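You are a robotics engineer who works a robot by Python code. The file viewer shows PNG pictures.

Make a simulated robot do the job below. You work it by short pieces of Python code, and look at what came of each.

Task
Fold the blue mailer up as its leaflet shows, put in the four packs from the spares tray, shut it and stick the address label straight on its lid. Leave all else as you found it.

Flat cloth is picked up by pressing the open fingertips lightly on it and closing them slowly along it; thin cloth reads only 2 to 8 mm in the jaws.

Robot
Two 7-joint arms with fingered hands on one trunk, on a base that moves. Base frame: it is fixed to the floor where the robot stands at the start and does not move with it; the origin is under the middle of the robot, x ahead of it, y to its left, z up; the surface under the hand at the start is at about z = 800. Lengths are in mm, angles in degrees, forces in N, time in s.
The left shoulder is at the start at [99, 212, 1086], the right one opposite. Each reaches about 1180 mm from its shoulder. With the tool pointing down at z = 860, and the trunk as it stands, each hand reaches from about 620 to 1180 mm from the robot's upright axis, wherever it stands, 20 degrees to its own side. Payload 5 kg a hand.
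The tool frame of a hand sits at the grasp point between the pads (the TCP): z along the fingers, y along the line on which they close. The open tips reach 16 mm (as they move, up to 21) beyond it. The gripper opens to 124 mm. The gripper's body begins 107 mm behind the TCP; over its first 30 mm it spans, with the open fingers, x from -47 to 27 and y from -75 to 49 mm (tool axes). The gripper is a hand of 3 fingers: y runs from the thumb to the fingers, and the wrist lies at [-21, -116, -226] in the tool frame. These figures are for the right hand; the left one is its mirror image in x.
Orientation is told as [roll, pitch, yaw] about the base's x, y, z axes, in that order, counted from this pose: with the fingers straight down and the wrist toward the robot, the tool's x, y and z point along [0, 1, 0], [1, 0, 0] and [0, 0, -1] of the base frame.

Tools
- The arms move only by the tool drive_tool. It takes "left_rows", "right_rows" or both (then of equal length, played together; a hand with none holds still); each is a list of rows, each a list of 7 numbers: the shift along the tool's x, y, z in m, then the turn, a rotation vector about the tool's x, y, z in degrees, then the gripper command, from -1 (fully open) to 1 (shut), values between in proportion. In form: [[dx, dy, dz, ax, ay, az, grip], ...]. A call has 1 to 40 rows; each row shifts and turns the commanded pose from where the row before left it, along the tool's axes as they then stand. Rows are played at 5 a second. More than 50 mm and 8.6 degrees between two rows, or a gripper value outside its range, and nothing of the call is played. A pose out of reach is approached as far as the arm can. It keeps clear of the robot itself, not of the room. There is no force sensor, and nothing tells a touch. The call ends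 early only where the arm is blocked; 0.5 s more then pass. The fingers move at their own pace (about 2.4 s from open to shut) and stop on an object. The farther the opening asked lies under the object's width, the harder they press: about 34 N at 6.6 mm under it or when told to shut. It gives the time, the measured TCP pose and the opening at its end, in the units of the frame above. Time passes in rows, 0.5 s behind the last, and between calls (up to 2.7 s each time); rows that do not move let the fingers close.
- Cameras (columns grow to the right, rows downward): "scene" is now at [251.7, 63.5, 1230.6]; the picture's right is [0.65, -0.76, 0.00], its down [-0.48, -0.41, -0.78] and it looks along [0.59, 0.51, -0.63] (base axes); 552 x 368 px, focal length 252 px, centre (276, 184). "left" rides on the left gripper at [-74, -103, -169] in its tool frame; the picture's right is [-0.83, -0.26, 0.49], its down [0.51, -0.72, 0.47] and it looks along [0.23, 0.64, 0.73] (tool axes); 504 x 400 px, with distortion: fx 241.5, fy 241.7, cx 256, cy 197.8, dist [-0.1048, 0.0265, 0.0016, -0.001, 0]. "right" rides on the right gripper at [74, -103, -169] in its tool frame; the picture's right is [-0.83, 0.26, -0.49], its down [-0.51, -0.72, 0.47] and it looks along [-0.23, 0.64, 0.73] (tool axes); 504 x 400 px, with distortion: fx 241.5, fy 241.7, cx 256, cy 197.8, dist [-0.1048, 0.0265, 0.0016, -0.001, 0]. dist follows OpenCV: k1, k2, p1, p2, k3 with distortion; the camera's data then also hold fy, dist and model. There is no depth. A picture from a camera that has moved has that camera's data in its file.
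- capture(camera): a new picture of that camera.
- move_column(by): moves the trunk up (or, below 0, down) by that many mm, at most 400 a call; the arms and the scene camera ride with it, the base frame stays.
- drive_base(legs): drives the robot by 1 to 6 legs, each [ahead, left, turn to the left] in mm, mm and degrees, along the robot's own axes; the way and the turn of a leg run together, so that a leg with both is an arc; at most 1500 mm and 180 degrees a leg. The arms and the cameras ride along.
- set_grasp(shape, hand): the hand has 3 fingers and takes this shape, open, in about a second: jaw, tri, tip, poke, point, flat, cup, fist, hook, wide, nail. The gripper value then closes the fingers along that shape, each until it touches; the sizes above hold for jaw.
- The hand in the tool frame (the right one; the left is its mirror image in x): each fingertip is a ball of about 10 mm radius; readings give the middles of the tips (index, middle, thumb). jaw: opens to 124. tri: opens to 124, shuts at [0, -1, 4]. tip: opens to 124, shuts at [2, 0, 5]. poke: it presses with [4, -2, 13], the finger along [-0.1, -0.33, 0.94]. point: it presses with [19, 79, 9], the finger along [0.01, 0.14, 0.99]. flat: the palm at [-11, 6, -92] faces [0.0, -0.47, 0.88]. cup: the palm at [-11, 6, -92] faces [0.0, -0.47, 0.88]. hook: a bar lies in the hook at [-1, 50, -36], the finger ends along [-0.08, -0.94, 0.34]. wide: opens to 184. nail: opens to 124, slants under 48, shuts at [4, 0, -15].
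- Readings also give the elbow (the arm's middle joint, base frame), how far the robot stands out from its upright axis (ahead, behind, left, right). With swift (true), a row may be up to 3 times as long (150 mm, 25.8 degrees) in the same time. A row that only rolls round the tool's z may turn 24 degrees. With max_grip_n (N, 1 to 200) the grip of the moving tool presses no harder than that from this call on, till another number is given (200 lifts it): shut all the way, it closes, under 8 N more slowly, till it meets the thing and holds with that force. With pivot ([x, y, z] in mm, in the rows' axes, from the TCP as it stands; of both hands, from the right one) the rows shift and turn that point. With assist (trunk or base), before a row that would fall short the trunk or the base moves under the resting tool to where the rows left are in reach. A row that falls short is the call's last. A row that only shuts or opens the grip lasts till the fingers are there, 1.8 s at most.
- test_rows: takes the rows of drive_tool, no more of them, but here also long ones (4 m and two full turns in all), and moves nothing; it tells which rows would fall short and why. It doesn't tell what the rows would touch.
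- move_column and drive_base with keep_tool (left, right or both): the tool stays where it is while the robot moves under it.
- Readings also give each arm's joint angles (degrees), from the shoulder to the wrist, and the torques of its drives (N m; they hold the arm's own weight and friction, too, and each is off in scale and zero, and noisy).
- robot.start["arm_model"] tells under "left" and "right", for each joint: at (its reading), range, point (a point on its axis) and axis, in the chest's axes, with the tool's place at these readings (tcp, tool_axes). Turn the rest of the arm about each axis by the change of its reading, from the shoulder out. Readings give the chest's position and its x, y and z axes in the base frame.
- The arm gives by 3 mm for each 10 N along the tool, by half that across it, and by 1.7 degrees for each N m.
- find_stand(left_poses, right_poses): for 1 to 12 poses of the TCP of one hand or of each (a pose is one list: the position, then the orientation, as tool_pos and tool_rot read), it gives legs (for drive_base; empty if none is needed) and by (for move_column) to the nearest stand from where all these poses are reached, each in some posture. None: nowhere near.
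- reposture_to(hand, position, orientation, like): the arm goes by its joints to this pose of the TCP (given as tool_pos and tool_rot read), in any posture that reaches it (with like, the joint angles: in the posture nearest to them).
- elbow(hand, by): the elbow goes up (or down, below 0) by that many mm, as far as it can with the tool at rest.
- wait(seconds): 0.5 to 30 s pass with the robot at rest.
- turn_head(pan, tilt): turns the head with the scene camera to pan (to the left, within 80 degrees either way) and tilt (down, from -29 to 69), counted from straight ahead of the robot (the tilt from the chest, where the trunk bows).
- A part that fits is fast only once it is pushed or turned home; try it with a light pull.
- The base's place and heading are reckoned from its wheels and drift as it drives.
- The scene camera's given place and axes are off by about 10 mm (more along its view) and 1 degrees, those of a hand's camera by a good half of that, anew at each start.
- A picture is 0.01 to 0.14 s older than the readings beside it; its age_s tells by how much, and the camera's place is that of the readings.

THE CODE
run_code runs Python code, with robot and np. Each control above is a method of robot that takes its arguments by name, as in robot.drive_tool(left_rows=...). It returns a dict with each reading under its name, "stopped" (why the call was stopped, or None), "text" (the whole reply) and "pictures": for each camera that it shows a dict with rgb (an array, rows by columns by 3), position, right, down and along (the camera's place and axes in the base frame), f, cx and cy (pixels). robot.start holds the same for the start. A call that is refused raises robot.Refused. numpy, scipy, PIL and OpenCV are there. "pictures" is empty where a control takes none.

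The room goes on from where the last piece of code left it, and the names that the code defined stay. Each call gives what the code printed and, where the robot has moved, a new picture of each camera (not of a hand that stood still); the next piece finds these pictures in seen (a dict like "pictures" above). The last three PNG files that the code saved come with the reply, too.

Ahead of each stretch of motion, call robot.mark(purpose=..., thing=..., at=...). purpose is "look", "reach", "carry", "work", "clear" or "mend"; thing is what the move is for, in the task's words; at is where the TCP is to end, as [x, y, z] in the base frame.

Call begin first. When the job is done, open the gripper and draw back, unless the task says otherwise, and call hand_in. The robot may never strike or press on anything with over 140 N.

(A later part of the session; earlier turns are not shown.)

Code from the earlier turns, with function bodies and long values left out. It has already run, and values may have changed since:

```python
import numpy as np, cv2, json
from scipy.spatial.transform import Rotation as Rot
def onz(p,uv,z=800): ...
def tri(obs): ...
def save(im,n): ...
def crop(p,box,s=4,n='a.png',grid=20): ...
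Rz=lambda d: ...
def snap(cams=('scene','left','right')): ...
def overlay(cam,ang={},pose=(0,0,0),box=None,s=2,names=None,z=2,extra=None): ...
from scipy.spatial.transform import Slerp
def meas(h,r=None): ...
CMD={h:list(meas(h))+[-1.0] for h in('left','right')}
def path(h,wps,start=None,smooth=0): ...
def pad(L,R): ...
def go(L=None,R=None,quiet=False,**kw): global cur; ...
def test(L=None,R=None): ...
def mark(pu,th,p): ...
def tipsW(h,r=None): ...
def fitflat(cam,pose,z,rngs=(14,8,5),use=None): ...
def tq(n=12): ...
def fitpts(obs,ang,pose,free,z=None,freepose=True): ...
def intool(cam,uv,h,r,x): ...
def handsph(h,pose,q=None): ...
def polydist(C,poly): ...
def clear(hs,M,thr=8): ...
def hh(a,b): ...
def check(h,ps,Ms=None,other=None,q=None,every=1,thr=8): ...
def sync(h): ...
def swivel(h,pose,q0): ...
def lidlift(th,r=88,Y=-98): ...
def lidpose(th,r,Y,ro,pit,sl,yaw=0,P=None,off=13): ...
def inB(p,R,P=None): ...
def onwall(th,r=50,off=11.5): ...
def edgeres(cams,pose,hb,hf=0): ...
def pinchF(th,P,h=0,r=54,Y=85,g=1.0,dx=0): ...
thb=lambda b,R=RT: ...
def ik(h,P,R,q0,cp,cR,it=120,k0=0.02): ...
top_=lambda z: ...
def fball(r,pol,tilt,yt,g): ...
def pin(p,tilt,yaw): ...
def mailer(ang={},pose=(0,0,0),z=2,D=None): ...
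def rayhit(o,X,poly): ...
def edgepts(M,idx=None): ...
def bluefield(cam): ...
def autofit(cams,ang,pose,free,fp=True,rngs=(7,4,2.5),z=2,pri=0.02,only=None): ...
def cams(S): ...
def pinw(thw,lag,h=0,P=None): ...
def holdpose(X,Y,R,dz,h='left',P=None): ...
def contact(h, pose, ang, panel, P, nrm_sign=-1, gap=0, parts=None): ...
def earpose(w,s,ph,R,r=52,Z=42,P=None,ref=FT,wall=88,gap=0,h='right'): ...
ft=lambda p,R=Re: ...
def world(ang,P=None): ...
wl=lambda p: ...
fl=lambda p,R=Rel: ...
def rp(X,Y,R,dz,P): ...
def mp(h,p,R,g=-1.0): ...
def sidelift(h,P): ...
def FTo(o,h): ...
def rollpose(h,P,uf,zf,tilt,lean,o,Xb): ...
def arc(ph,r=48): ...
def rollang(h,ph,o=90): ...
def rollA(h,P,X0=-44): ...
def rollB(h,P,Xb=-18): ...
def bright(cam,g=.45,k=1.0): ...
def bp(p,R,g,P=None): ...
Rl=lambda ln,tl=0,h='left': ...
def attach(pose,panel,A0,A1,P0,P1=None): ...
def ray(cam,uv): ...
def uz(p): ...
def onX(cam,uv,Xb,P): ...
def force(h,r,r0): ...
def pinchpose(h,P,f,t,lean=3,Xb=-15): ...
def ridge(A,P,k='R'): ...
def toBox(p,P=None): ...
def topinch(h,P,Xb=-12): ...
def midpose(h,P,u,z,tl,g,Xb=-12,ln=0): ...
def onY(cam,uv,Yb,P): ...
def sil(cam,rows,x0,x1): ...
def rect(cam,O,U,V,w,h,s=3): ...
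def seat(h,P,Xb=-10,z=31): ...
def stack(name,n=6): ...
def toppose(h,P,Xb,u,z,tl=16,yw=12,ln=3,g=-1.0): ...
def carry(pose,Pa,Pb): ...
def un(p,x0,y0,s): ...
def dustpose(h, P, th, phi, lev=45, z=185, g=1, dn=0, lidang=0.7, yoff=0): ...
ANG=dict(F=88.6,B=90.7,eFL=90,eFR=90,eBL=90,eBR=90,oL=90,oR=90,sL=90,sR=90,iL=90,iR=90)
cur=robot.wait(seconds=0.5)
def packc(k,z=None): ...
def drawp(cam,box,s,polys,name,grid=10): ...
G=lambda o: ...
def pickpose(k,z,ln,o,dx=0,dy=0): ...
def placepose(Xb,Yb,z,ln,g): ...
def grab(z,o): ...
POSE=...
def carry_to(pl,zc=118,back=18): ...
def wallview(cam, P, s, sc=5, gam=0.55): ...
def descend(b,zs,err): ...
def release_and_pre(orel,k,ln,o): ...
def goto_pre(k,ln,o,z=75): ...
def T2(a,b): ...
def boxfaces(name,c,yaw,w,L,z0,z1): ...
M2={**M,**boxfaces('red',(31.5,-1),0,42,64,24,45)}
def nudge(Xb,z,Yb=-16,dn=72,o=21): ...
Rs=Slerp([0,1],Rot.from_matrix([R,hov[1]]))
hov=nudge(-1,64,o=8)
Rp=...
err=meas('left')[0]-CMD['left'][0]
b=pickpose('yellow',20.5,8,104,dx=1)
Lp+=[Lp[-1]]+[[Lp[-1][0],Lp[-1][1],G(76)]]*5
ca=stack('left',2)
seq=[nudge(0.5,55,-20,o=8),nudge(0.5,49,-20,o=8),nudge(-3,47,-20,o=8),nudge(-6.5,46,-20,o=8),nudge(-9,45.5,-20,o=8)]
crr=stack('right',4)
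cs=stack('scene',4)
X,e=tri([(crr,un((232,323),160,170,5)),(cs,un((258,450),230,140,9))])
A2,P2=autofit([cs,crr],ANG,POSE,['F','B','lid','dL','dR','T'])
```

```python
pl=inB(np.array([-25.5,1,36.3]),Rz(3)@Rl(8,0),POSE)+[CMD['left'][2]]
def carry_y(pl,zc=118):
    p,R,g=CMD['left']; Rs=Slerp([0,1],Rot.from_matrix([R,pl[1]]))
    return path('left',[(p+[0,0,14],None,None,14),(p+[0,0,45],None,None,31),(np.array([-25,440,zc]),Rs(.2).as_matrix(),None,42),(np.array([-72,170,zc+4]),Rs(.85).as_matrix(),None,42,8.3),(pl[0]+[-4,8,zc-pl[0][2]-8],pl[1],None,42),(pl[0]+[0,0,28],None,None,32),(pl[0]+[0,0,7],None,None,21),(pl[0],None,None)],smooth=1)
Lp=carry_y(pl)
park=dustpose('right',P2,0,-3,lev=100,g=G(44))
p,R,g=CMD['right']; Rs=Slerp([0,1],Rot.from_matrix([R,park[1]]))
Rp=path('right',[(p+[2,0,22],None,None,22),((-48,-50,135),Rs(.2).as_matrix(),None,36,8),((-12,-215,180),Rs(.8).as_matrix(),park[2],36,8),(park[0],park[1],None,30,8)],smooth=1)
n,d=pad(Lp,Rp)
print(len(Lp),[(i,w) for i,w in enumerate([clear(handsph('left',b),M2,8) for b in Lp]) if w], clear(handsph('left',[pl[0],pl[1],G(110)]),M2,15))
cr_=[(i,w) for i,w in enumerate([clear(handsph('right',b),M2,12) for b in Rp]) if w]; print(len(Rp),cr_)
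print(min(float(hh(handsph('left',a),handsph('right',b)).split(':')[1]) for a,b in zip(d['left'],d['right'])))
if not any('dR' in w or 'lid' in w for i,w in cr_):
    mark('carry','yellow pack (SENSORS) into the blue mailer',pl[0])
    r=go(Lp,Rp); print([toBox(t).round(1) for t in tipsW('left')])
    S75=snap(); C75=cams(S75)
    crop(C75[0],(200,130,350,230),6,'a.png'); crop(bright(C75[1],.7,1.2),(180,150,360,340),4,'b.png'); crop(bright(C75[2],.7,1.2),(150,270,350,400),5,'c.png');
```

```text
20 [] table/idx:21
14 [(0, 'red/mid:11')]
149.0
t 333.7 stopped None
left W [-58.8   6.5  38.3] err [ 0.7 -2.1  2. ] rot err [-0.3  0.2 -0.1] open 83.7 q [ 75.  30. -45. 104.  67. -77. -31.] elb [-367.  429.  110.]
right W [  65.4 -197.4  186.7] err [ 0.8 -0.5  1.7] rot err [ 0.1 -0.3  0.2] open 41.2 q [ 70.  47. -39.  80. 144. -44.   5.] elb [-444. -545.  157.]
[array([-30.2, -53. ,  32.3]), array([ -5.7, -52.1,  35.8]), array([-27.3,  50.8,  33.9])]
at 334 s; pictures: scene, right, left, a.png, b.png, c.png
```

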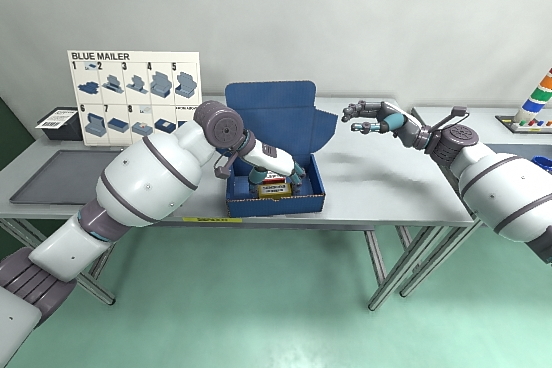

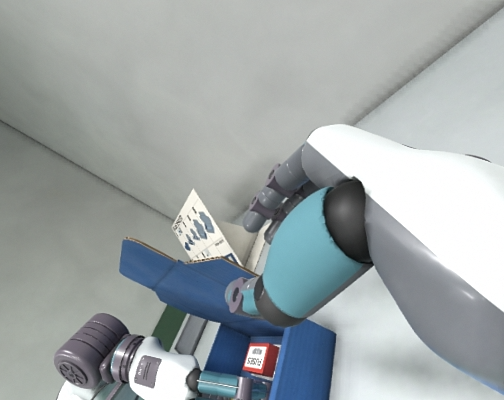

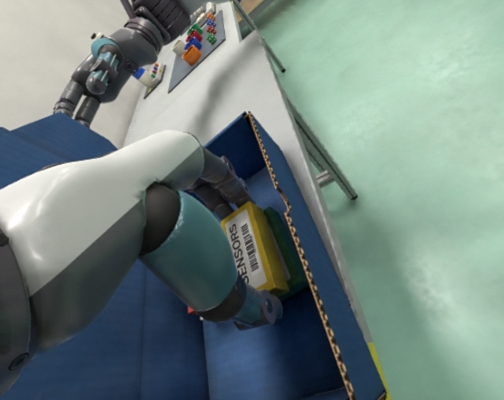

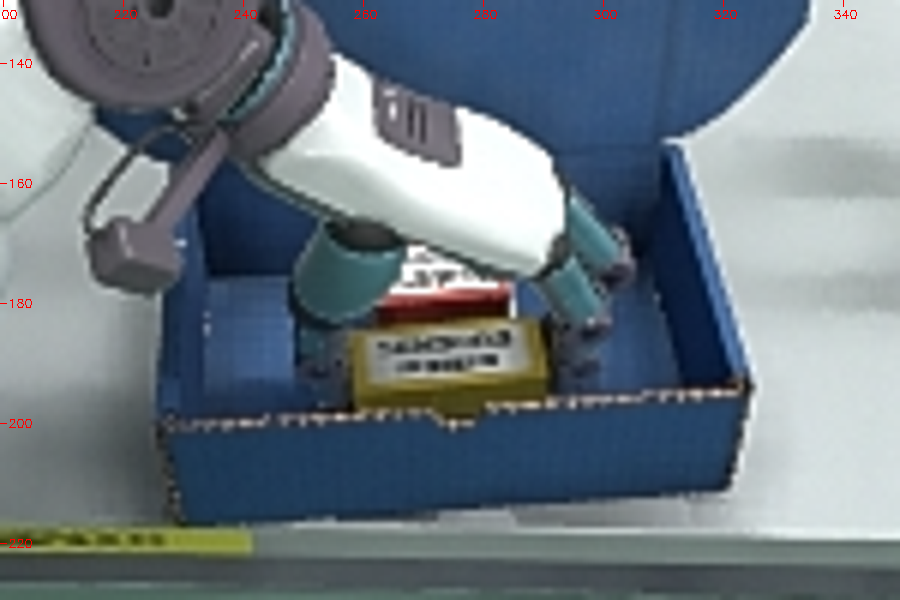

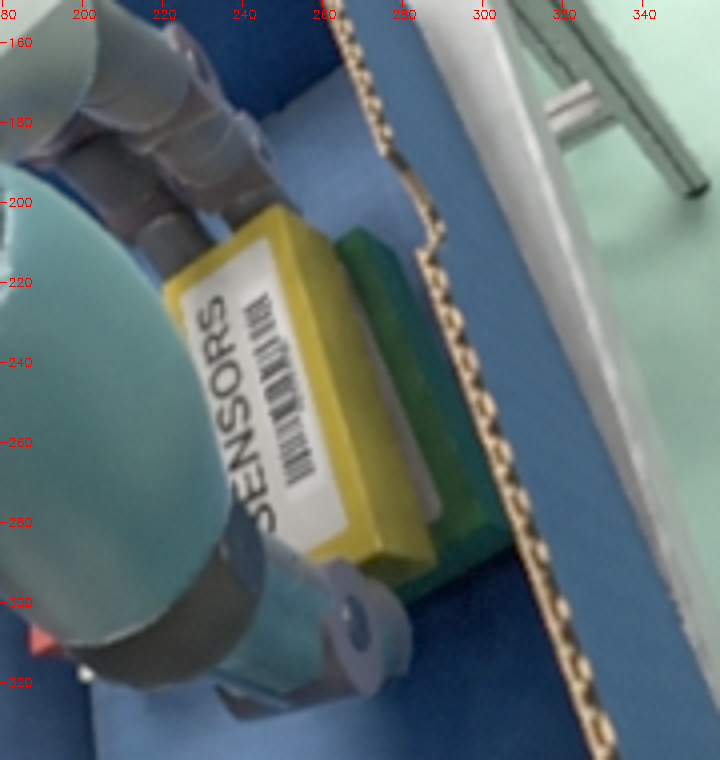

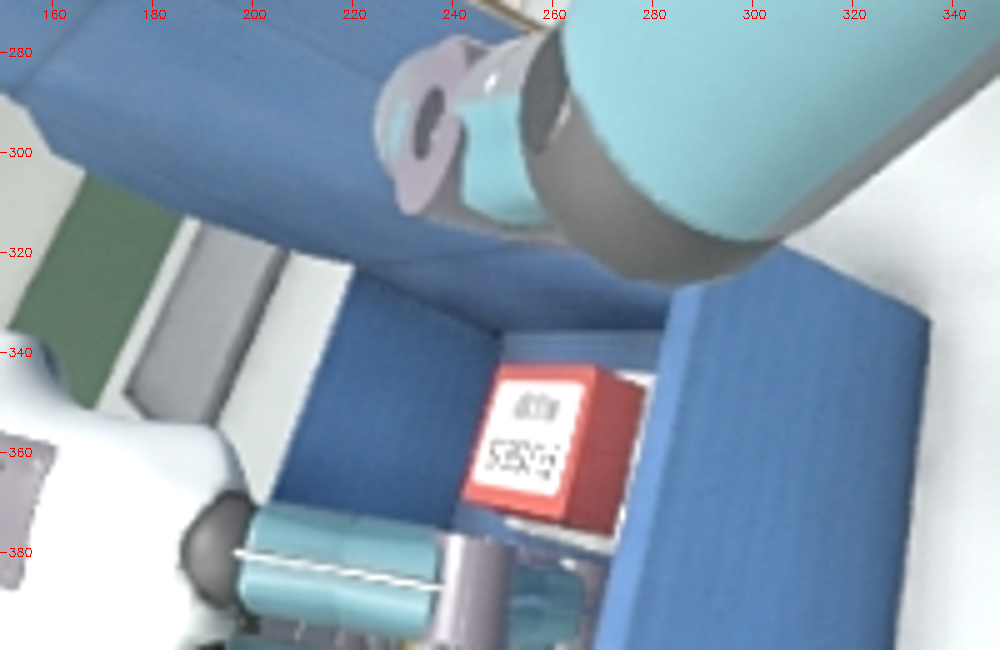

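```python
POSE=[-35.3,9.6,5.7]; ANG.update(F=88,B=90.5,lid=0,dL=0,dR=0,T=0); M=world(ANG,POSE)
M2={**M,**boxfaces('red',(33,0),0,42,64,24,45),**boxfaces('yel',(-21,0),3,40,89,21,42)}
p,R,g=CMD['left']
parkL=dustpose('left',POSE,0,-3,lev=95,z=176,g=G(44)); Rs=Slerp([0,1],Rot.from_matrix([R,parkL[1]]))
Lp=path('left',[(p+[0,-1,30],None,None,30),(p+[-3,0,82],None,None,30),((-55,215,170),Rs(.6).as_matrix(),parkL[2],36,8),(parkL[0]+[-20,22,0],Rs(.93).as_matrix(),None,36,8),(parkL[0],parkL[1],None,30,8)],start=[p,R,G(114)],smooth=1)
print(len(Lp),[(i,w) for i,w in enumerate([clear(handsph('left',b),M2,12) for b in Lp]) if w])
q=check('left',Lp,every=4)
def dustseq(h,P,z=176):
    out=[]
    for th,phi in [(0,0),(7,8),(15,16),(23,24),(31,32),(39,40),(47,47),(55,52),(63,55),(70,56)]:
        out.append(dustpose(h,P,th,phi,lev=44,z=z))
    return out
def dustpush(h,P,th,phi,lev,o,z=176):
    s=1 if h=='left' else -1
    b=dustpose(h,P,th,phi,lev,z); n=Rz(P[2])@np.array([np.cos(np.radians(th)),s*np.sin(np.radians(th)),0])
    c=b[0]+b[1]@np.array([0,0,4.5])+11.5*n      # fingertip centres
    return [c-b[1]@np.array([0,o/2+10.5,5.2]),b[1],G(o)]
for h,q0 in (('left',q),('right',cur['right_joint angles'])):
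    ps=dustseq(h,POSE)+[dustpush(h,POSE,th,56,42-(th-70)*.0,36) for th in (80,95,110,125,135)]
    Ms=[world({**ANG,'dL':t,'dR':t},POSE) for t in [0,7,15,23,31,39,47,55,63,70,80,95,110,125,135]]
    check(h,ps,Ms,q=q0,every=2)
    if h=='left': psL=ps
print([hh(handsph('left',a),handsph('right',b)) for a,b in zip(psL[-3:],ps[-3:])])
```

```text
22 [(0, 'yel/idx:9 yel/mid:11'), (10, 'dL/mid:9'), (11, 'dL/mid:3'), (12, 'dL/mid:4')]
0 [ 88.  37. -63. 105.  75. -65. -26.]  39 
4 [ 87.  38. -53. 106.  80. -71. -22.]  38 
8 [ 79.  49. -45. 102. 101. -61. -19.]  42 
12 [ 69.  57. -37.  98. 123. -53. -16.]  41 
16 [ 64.  60. -38.  95. 141. -42. -11.]  23 
20 [ 59.  57. -35.  95. 148. -30.  -0.]  16 
21 [ 59.  56. -36.  95. 149. -26.   2.]  15 
0 [ 63.  55. -42.  99. 147. -16.   4.]  17 dL/idx:0 dL/mid:-0 dL/thb:-3
2 [ 63.  60. -50. 111. 141.  11.  11.]  23 dL/idx:0 dL/mid:-0 dL/thb:-3
4 [ 68.  60. -61. 120. 146.  39.   6.]  18 dL/idx:-0 dL/mid:-0 dL/thb:-3
6 [ 75.  56. -72. 124. 147.  65.   4.]  17 dL/idx:-0 dL/mid:-1 dL/thb:-3
8 [ 80.  51. -79. 125. 148.  80.   3.]  16 dL/idx:-1 dL/mid:-1 dL/thb:-2
10 [ 83.  48. -83. 126. 148.  86.   3.]  16 dL/idx:-1 dL/mid:-0
12 [ 85.  46. -86. 126. 148.  89.   3.]  16 dL/idx:-1 dL/mid:-1
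14 [ 86.  43. -87. 124. 149.  90.   3.]  15 dL/idx:-1 dL/mid:-1
0 [ 73.  49. -49.  87. 151. -32.   1.]  13 dR/idx:0 dR/mid:-0 dR/thb:-3
2 [ 67.  53. -49. 101. 146.  -7.   5.]  18 dR/idx:0 dR/mid:-0 dR/thb:-3
4 [ 77.  59. -67. 112. 140.  24.  15.]  24 dR/idx:-0 dR/mid:-0 dR/thb:-3
6 [ 81.  56. -76. 118. 147.  49.   8.]  17 dR/idx:-0 dR/mid:-1 dR/thb:-3
8 [ 84.  53. -81. 121. 149.  64.   7.]  15 dR/idx:-1 dR/mid:-1 dR/thb:-2
10 [ 86.  51. -84. 123. 148.  70.   6.]  16 dR/idx:-1 dR/mid:-0
12 [ 88.  49. -87. 124. 149.  73.   6.]  15 dR/idx:-1 dR/mid:-1
14 [ 89.  46. -88. 123. 149.  75.   6.]  15 dR/idx:-1 dR/mid:-1
['hands thb/thb:100', 'hands thb/thb:78', 'hands thb/thb:64']
at 334 s; pictures: none, as the robot has not moved
```

```python
Lp=path('left',[(p+[0,-1,30],None,None,30),(p+[-3,0,82],None,None,30),((-68,235,165),Rs(.55).as_matrix(),parkL[2],38,8),(parkL[0]+[-25,30,0],Rs(.9).as_matrix(),None,36,8),(parkL[0],parkL[1],None,30,8)],start=[p,R,G(114)],smooth=1)
c_=[(i,w) for i,w in enumerate([clear(handsph('left',b),M2,12) for b in Lp]) if w]; print(len(Lp),c_)
if not any('dL' in w and int(w.split(':')[-1])<9 for i,w in c_):
    mark('clear','yellow pack (SENSORS)',p+[0,0,80])
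    go([[p,R,G(114)]],quiet=True)
    mark('reach','side flaps of the blue mailer lid',parkL[0])
    r=go(Lp)
    cs=stack('scene',4); ca=stack('left',3); crr=stack('right',3)
    A2,P2=autofit([cs,ca,crr],ANG,POSE,['F','B','lid','dL','dR','T'])
    save(np.hstack([overlay(ca,A2,P2,s=1),overlay(crr,A2,P2,s=1)]),'a.png'); crop(cs,(190,70,360,230),5,'b.png')
```

```text
21 [(0, 'yel/idx:9 yel/mid:11')]
t 339.7 stopped None
left W [ 21.8 225.5 176. ] err [-1.1 -1.9  0. ] rot err [-0.4 -0.  -0.1] open 43.1 q [ 48.  37.  -7.  95. 110. -44.  26.] elb [-533.  493.   47.]
right W [  65.6 -197.4  186.4] err [ 1.  -0.6  1.4] rot err [ 0.1 -0.2  0.2] open 41.2 q [ 70.  47. -39.  80. 144. -44.   5.] elb [-444. -545.  157.]
n [263, 169, 135] med 0.46 [-34.32   8.73   5.79] {'F': 84.0, 'B': 93.6, 'lid': -0.1, 'dL': -6.1, 'dR': -9.6, 'T': -14.0}
at 340 s; pictures: scene, left, a.png, b.png
```

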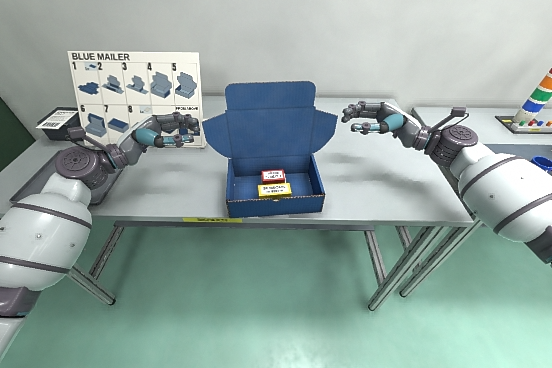

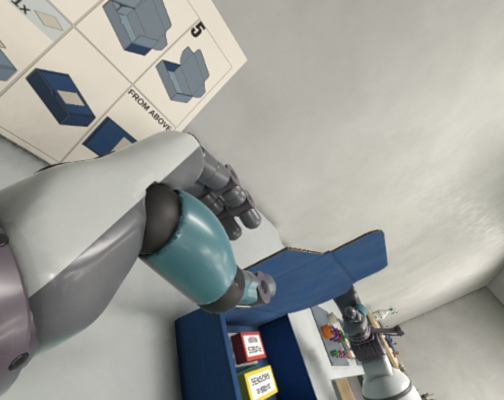

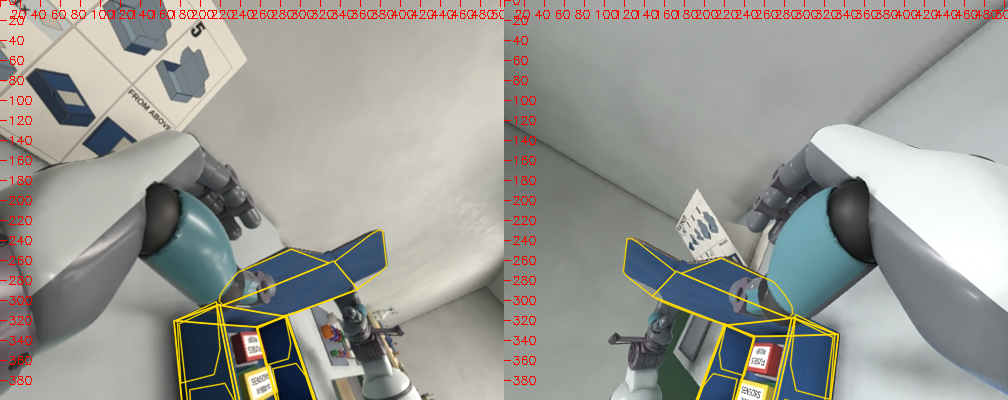

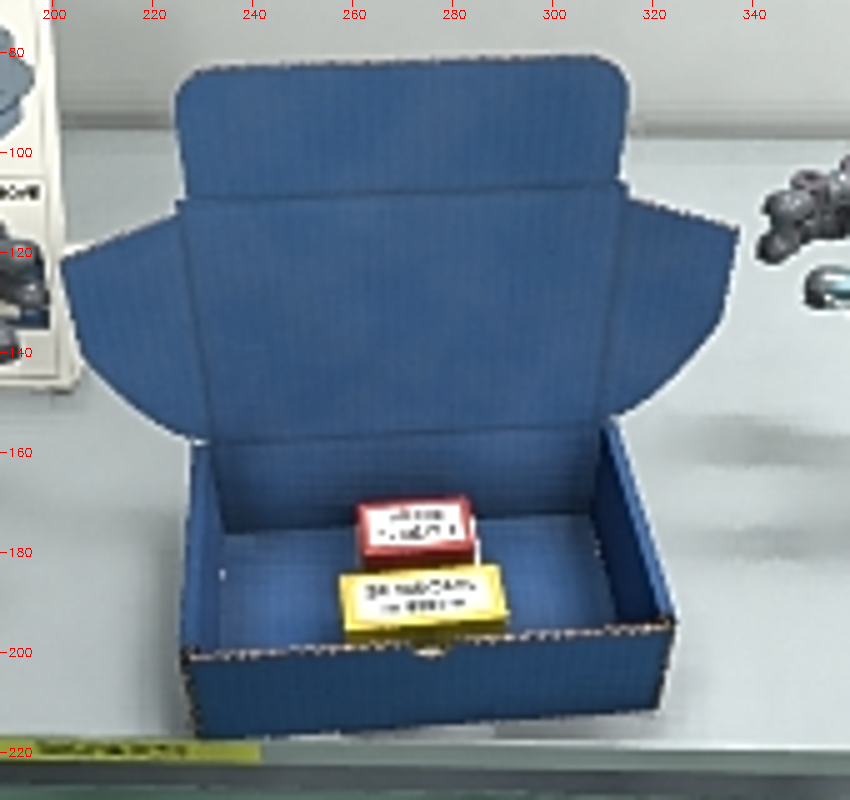

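```python
crop(ca,(240,215,400,325),6,'a.png',grid=10); crop(crr,(105,215,265,325),6,'b.png',grid=10);
```

```text
at 340 s; pictures: a.png, b.png
```

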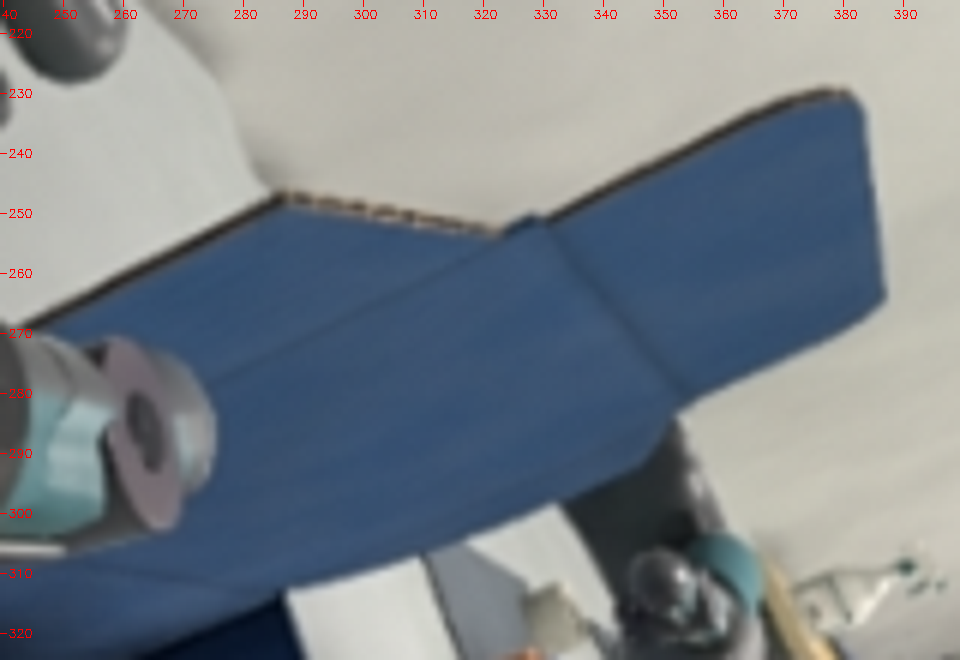

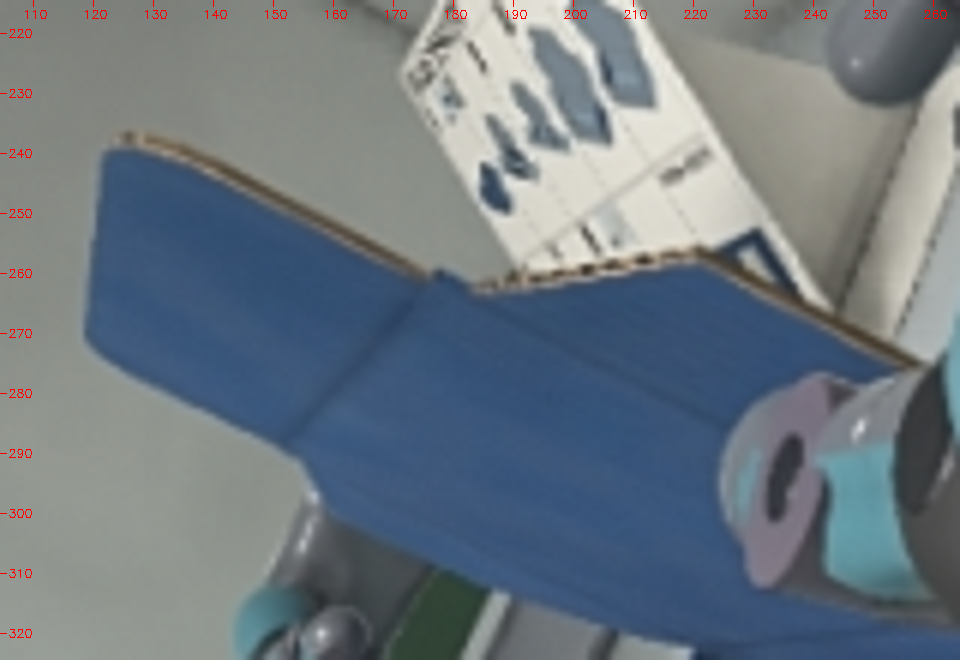

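```python
S_=lambda a:(cs,un(a,190,70,5)); L_=lambda a:(ca,un(a,240,215,6)); R_=lambda a:(crr,un(a,105,215,6))
for nme,ob in {'dL corner':[S_((61,259)),L_((283,201)),R_((325,507))],'dR corner':[S_((740,229)),R_((702,261)),L_((644,463))],
  'lid TL':[S_((178,201)),L_((541,220)),R_((288,445))],'lid TR':[S_((624,183)),R_((437,277)),L_((684,408))],
  'dL root':[S_((176,214)),L_((503,237))],'dR root':[S_((629,198)),R_((471,294))]}.items():
    X,e=tri(ob); print(nme,toBox(X).round(1),np.round(e,1).tolist())
```

```text
dL corner [ 77.7 174.6 201.1] [[0.1, -0.0], [0.8, -1.9], [0.4, 0.9]]
dR corner [  80.1 -176.   201.2] [[0.5, -0.1], [-3.2, -1.2], [-1.6, 0.5]]
lid TL [ 78.8 111.4 229.3] [[0.5, 0.2], [-2.1, -1.1], [-1.5, 0.5]]
lid TR [  79.1 -110.1  229.2] [[0.2, 0.4], [-0.8, 0.1], [-0.2, -0.6]]
dL root [ 76.2 114.2 223.6] [[0.0, 0.3], [0.3, -0.4]]
dR root [  79.  -113.1  221.7] [[-0.0, 0.1], [-0.1, -0.2]]
at 340 s; pictures: none, as the robot has not moved
```

```python
ZD=174
def dp(h,th,phi,lev=44,g=1,P=None): return dustpose(h,P or POSE,th,phi,lev=lev,z=ZD,g=g)
seqs={}
for h in ('left','right'):
    e=meas(h)[0]-CMD[h][0]
    a=dp(h,0,0,70,G(26)); b=dp(h,0,0,48,G(14)); c=dp(h,0,0,44,G(8)); d_=dp(h,0,0,44,1)
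    seqs[h]=[a,b,c,d_]
mark('reach','side flaps of the blue mailer lid',seqs['left'][-1][0])
r=go(seqs['left'],seqs['right'],max_grip_n=25)
print([toBox(t).round(1) for t in tipsW('left')],[toBox(t).round(1) for t in tipsW('right')])
RU=cur
```

```text
t 341.5 stopped None
left W [ 27.7 176.1 173.2] err [-0.1 -0.5 -0.8] rot err [-0.4 -0.  -0.1] open 2.0 q [ 48.  35. -12.  99. 102. -36.  33.] elb [-527.  485.   35.]
right W [  59.9 -140.8  174.2] err [0.4 0.9 0.2] rot err [ 0.1 -0.2  0.3] open 5.9 q [ 68.  45. -40.  86. 140. -35.   7.] elb [-447. -533.  138.]
[array([ 85.2, 155.4, 182.1]), array([ 86.4, 154.1, 157.8]), array([ 62.7, 155.9, 172.9])] [array([  89. , -156.2,  182.2]), array([  88.8, -155.2,  158.6]), array([  68.6, -157.3,  173.9])]
at 342 s; pictures: scene, right, left
```

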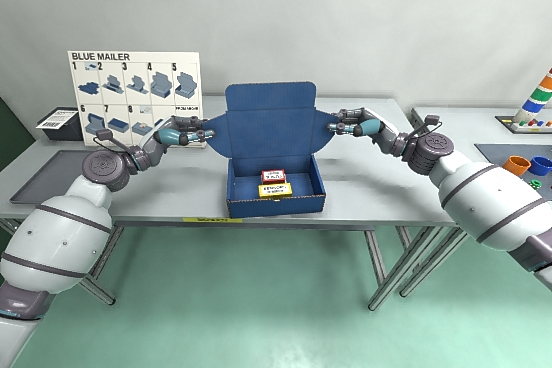

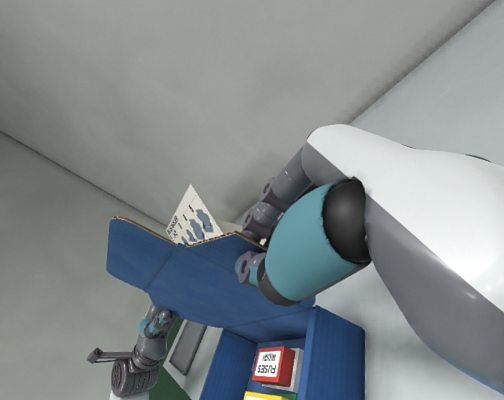

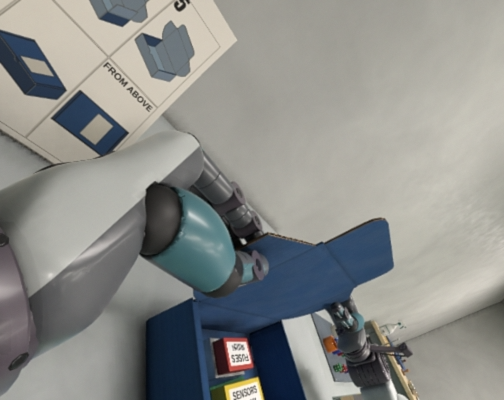

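```python
TH=[(0,0),(4,7),(10,15),(18,23),(26,31),(34,38),(42,45),(50,50),(58,54),(66,56)]
Ls=[dp('left',t,f) for t,f in TH]; Rs_=[dp('right',t,f) for t,f in TH]
test(Ls,Rs_)
mark('work','side flaps of the blue mailer lid',Ls[-1][0])
r=go(Ls,Rs_)
print([toBox(t).round(1) for t in tipsW('left')],[toBox(t).round(1) for t in tipsW('right')])
cs=stack('scene',3); ca=stack('left',2); crr=stack('right',2)
A2,P2=autofit([cs,ca,crr],{**ANG,'dL':66,'dR':66},POSE,['lid','dL','dR'])
save(np.hstack([overlay(ca,A2,P2,s=1),overlay(crr,A2,P2,s=1)]),'a.png'); save(overlay(cs,A2,P2,(190,70,360,230),5),'b.png')
```

```text
10 rows: every row is in reach
left fingertips at the last pose, as now bent (base frame): [[573.0, 254.0, 982.0], [573.0, 254.0, 958.0], [569.0, 236.0, 974.0]]
right fingertips at the last pose, as now bent (base frame): [[686.0, 8.0, 982.0], [687.0, 8.0, 958.0], [671.0, 16.0, 974.0]]
t 344.4 stopped None
left W [-14.6 146.1 174.6] err [-1.4  1.8  0.6] rot err [-0.   0.   0.3] open 1.5 q [ 31.  -5.  -6. 125. -25. -37. 105.] elb [-647.  172.  -78.]
right W [  13.4 -121.5  175. ] err [ 0.4 -3.4  1. ] rot err [-0.2 -0.  -0.5] open 4.3 q [ 72.  50. -67. 121. 148.  62.  -1.] elb [-457. -559.  165.]
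[array([ 41.6, 137.1, 183.7]), array([ 41.8, 136.9, 159.4]), array([ 30.1, 124.3, 175. ])] [array([  42.9, -141.5,  183. ]), array([  43.6, -140.7,  159.4]), array([  32.7, -126.6,  174.9])]
n [282, 60, 54] med 0.5 [-41.95   7.21   6.4 ] {'lid': -2.7, 'dL': 66.9, 'dR': 67.6}
at 344 s; pictures: scene, right, left, a.png, b.png
```

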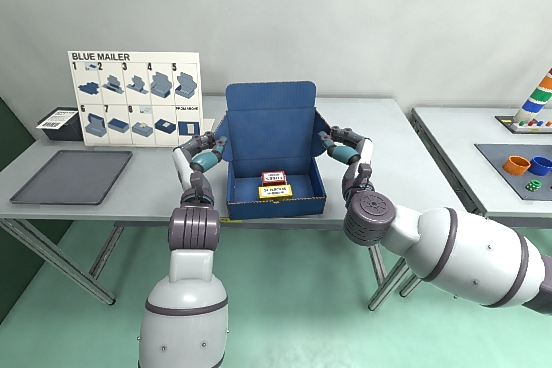

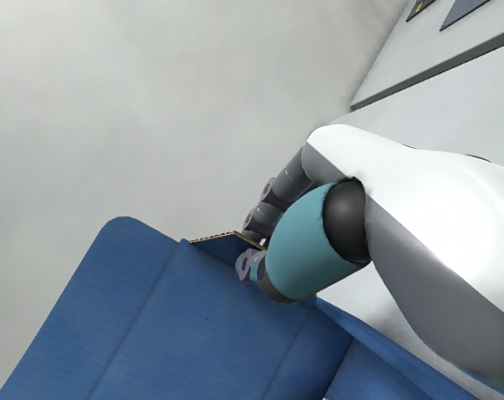

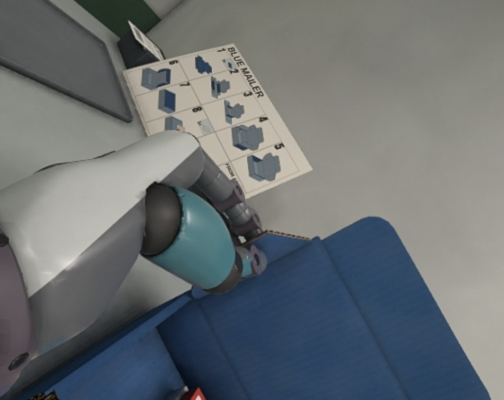

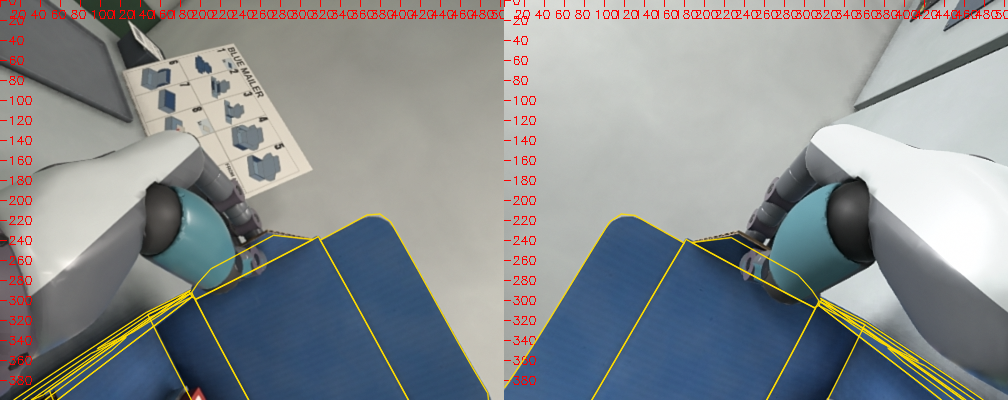

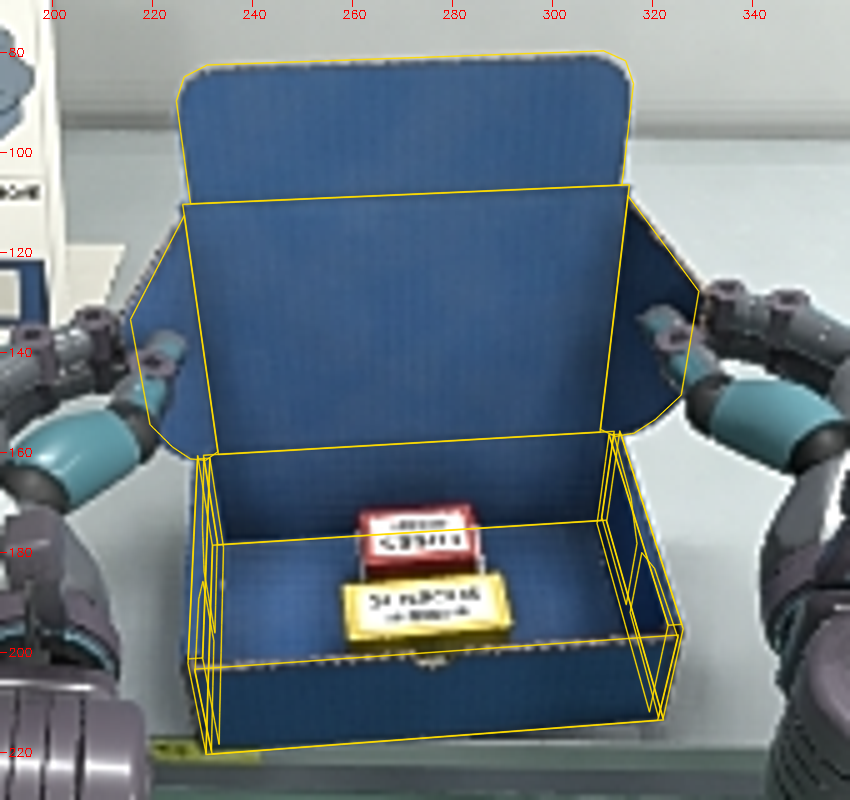

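```python
POSE=list(P2); ANG.update(lid=A2['lid'])
PL=list(inB(np.array([100*np.sin(np.radians(-ANG['lid']-0.5)),0,0]),np.eye(3),POSE)[0][:2])+[POSE[2]]   # frame with the lid plane at X=79.3 at pinch height
lev0={}
for h,s in (('left',1),('right',-1)):
    t=toBox(tipsW(h)[:2].mean(0),PL); d_=np.array([t[0]-79.3,s*t[1]-111.4]); L_=np.sqrt(d_@d_-11.0**2)
    th=np.degrees(np.arctan2(-d_[0],d_[1])+np.arctan2(11.0,L_)); lev0[h]=(L_,th); print(h,t.round(1),L_.round(1),th.round(1))
def dpush(h,th,o,phi=56): 
    L_,t0=lev0[h]; return dustpush(h,PL,th,phi,L_-10*np.radians(th-t0),o,z=ZD)
SQ=[(72,10),(77,20),(83,30),(91,34),(99,34),(107,34),(114,34),(120,34),(124,34)]
Ls=[dpush('left',*a) for a in SQ]; Rs_=[dpush('right',*a) for a in SQ]
print(np.round(Ls[0][0]-CMD['left'][0],1),np.round(Rs_[0][0]-CMD['right'][0],1)); test(Ls,Rs_)
mark('work','side flaps of the blue mailer lid',Ls[-1][0])
r=go(Ls,Rs_)
print([toBox(t).round(1) for t in tipsW('left')],[toBox(t).round(1) for t in tipsW('right')])
cs=stack('scene',3); ca=stack('left',2); crr=stack('right',2)
A2,P2=autofit([cs,ca,crr],{**ANG,'dL':120,'dR':120},POSE,['lid','dL','dR'])
save(np.hstack([overlay(ca,A2,P2,s=1),overlay(crr,A2,P2,s=1)]),'a.png'); save(overlay(cs,A2,P2,(190,70,360,230),5),'b.png')
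```

```text
left [ 46.4 138.1 171.6] 40.9 65.9
right [  44.6 -140.   171.2] 43.6 64.7
[-7.1 -9.1  0. ] [-7.7  4.3  0. ]
9 rows: every row is in reach
left fingertips at the last pose, as now bent (base frame): [[583.0, 204.0, 983.0], [583.0, 204.0, 958.0], [578.0, 188.0, 975.0]]
right fingertips at the last pose, as now bent (base frame): [[656.0, 46.0, 982.0], [656.0, 47.0, 959.0], [640.0, 54.0, 974.0]]
t 346.7 stopped None
left W [-19.2  94.6 176.4] err [0.8 0.6 2.4] rot err [-0.  -0.1  0.3] open 36.5 q [ 32.   1. -17. 124. -40. -44. 123.] elb [-634.  210.  -76.]
right W [ -4.1 -72.6 173.7] err [-0.6 -1.2 -0.3] rot err [-0.   0.  -0.2] open 33.0 q [ 72.  46. -69. 122. 147.  66.  -4.] elb [-440. -532.  143.]
[array([ 51.2, 103.4, 184.1]), array([ 51.7, 104.7, 160.9]), array([ 19.3,  59.6, 176.6])] [array([  46.6, -102.8,  182.2]), array([  48.2, -104.1,  157.7]), array([ 17. , -57.5, 174.5])]
n [148, 54, 48] med 0.33 [-41.73   7.     4.99] {'lid': -5.3, 'dL': 115.1, 'dR': 120.5}
at 347 s; pictures: scene, right, left, a.png, b.png
```

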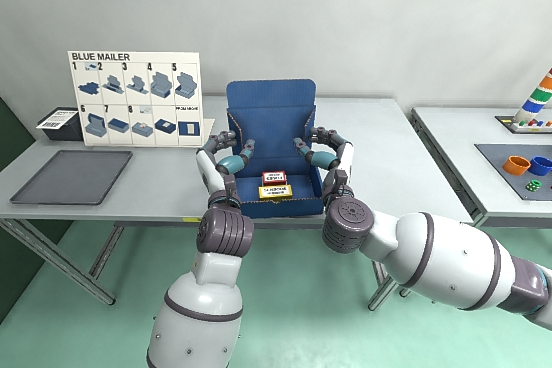

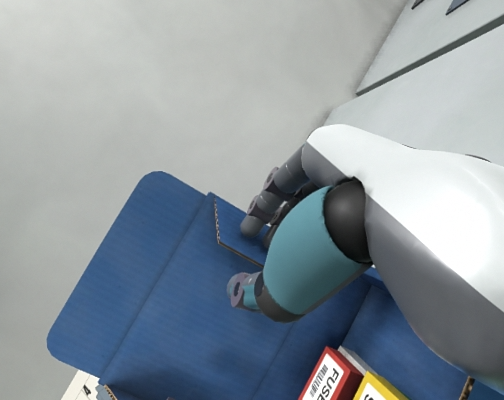

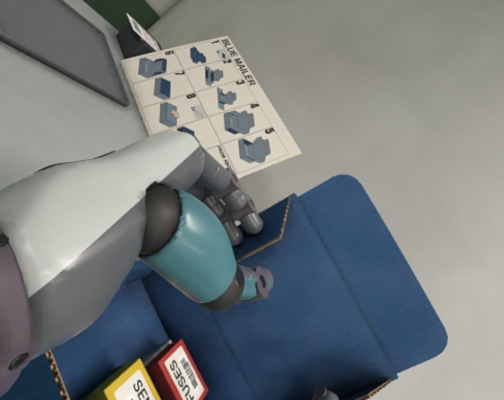

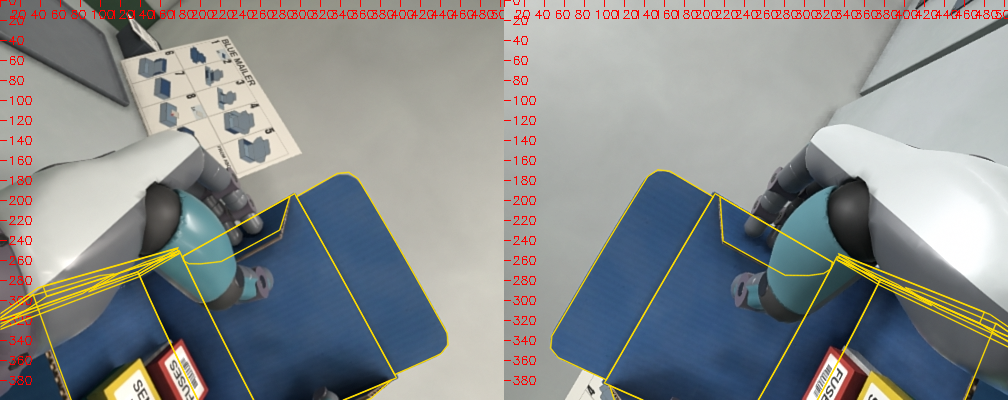

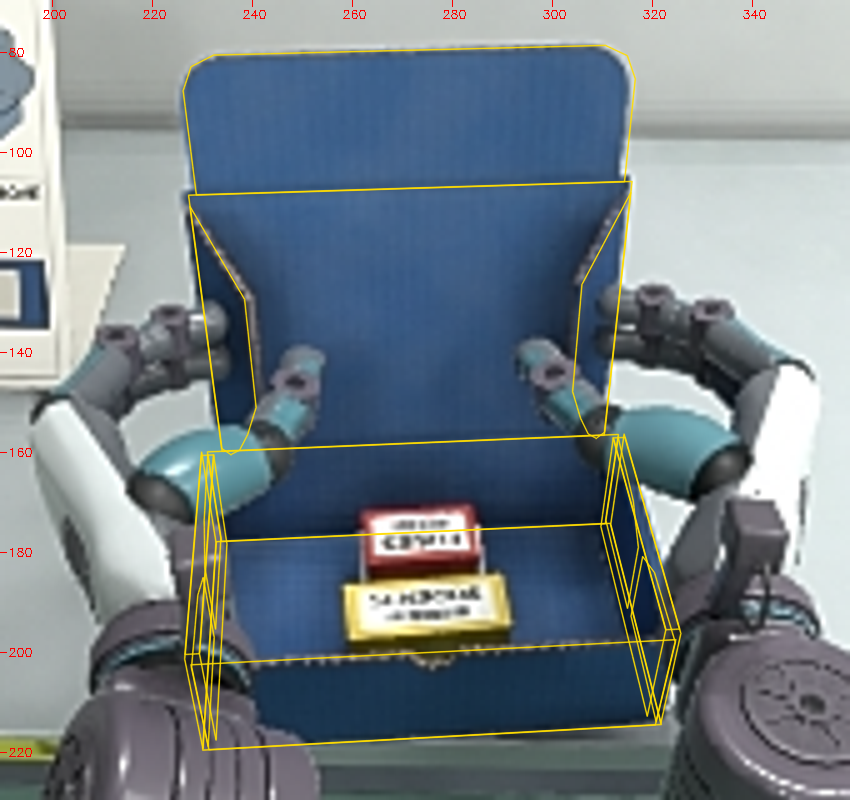

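```python
SQ=[(129,34),(133,34),(133,34),(122,34),(106,34),(88,34),(72,34),(62,34)]
Ls=[dpush('left',a+(2 if a>100 else 0),o) for a,o in SQ]; Rs_=[dpush('right',*a) for a in SQ]
mark('work','side flaps of the blue mailer lid',Ls[-1][0])
r=go(Ls,Rs_)
cs=stack('scene',3); ca=stack('left',2); crr=stack('right',2)
A2,P2=autofit([cs,ca,crr],{**ANG,'lid':-3,'dL':84,'dR':84},P2,['lid','dL','dR'])
save(np.hstack([overlay(ca,A2,P2,s=1),overlay(crr,A2,P2,s=1)]),'a.png'); save(overlay(cs,A2,P2,(190,70,360,230),5),'b.png')
```

```text
t 349.1 stopped None
left W [-23.6 130.1 174.3] err [-0.  -1.2  0.3] rot err [-0.1  0.   0. ] open 35.5 q [ 34.  14. -20. 126. -38. -50. 133.] elb [-616.  313.  -64.]
right W [   2.8 -111.3  174.3] err [ 1.3 -0.2  0.3] rot err [ 0.2 -0.1  0.2] open 31.9 q [ 73.  51. -68. 122. 147.  62.  -1.] elb [-453. -559.  168.]
n [245, 74, 67] med 0.47 [-39.73   6.89   5.4 ] {'lid': -8.1, 'dL': 84.4, 'dR': 86.3}
at 349 s; pictures: scene, right, left, a.png, b.png
```

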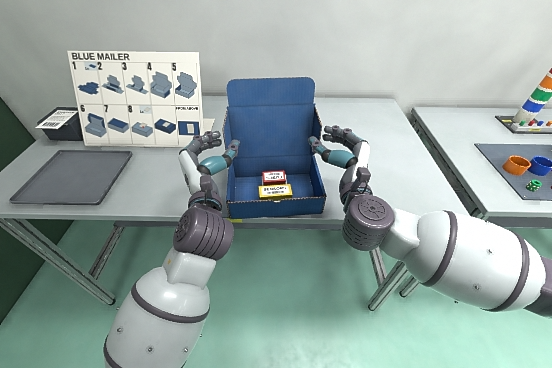

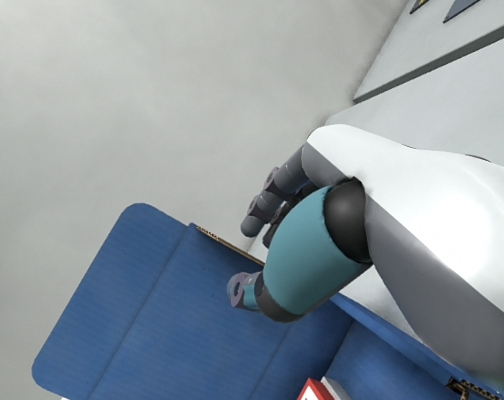

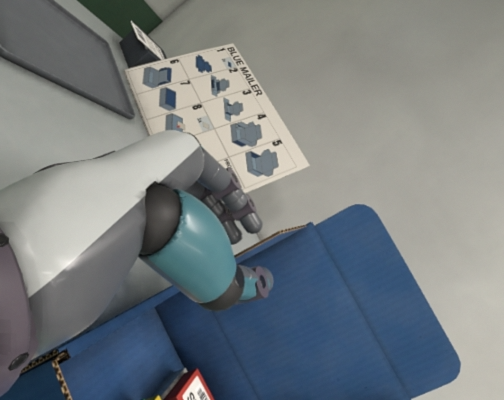

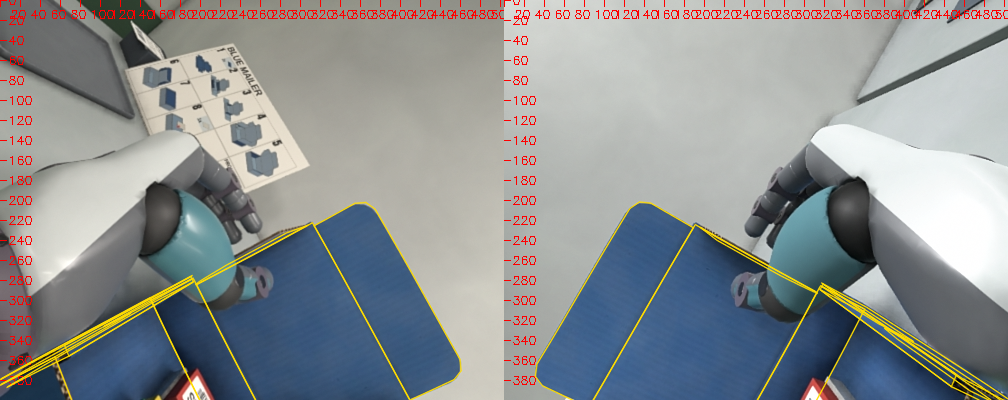

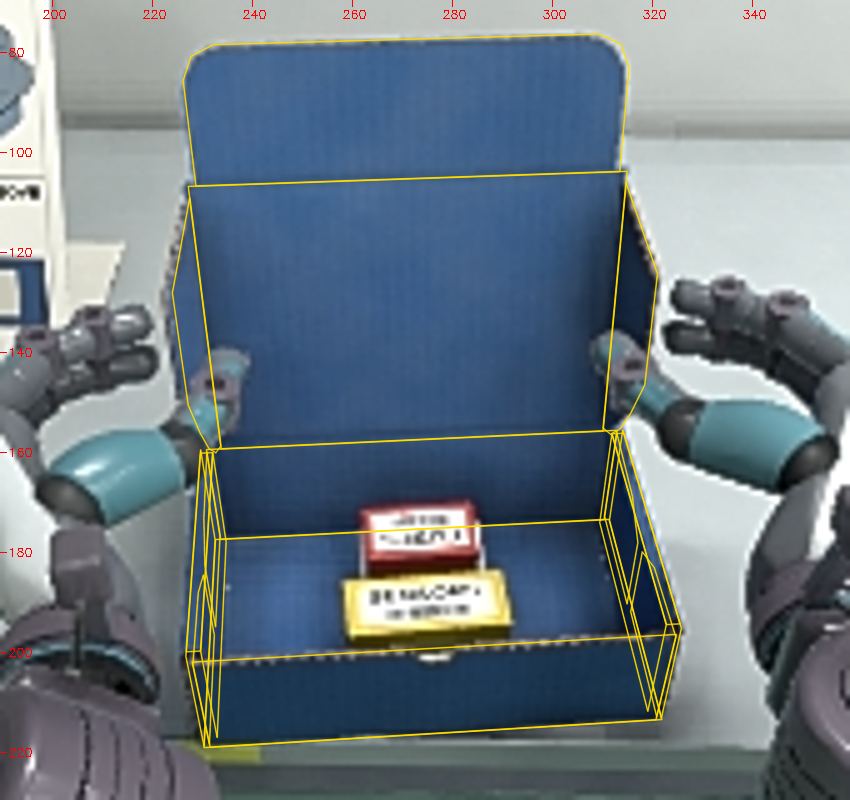

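```python
crop(ca,(230,205,340,285),9,'a.png',grid=10); crop(crr,(170,205,280,285),9,'b.png',grid=10); cs=stack('scene',6); crop(cs,(210,95,335,165),8,'c.png',grid=10);
```

```text
at 349 s; pictures: a.png, b.png, c.png
```

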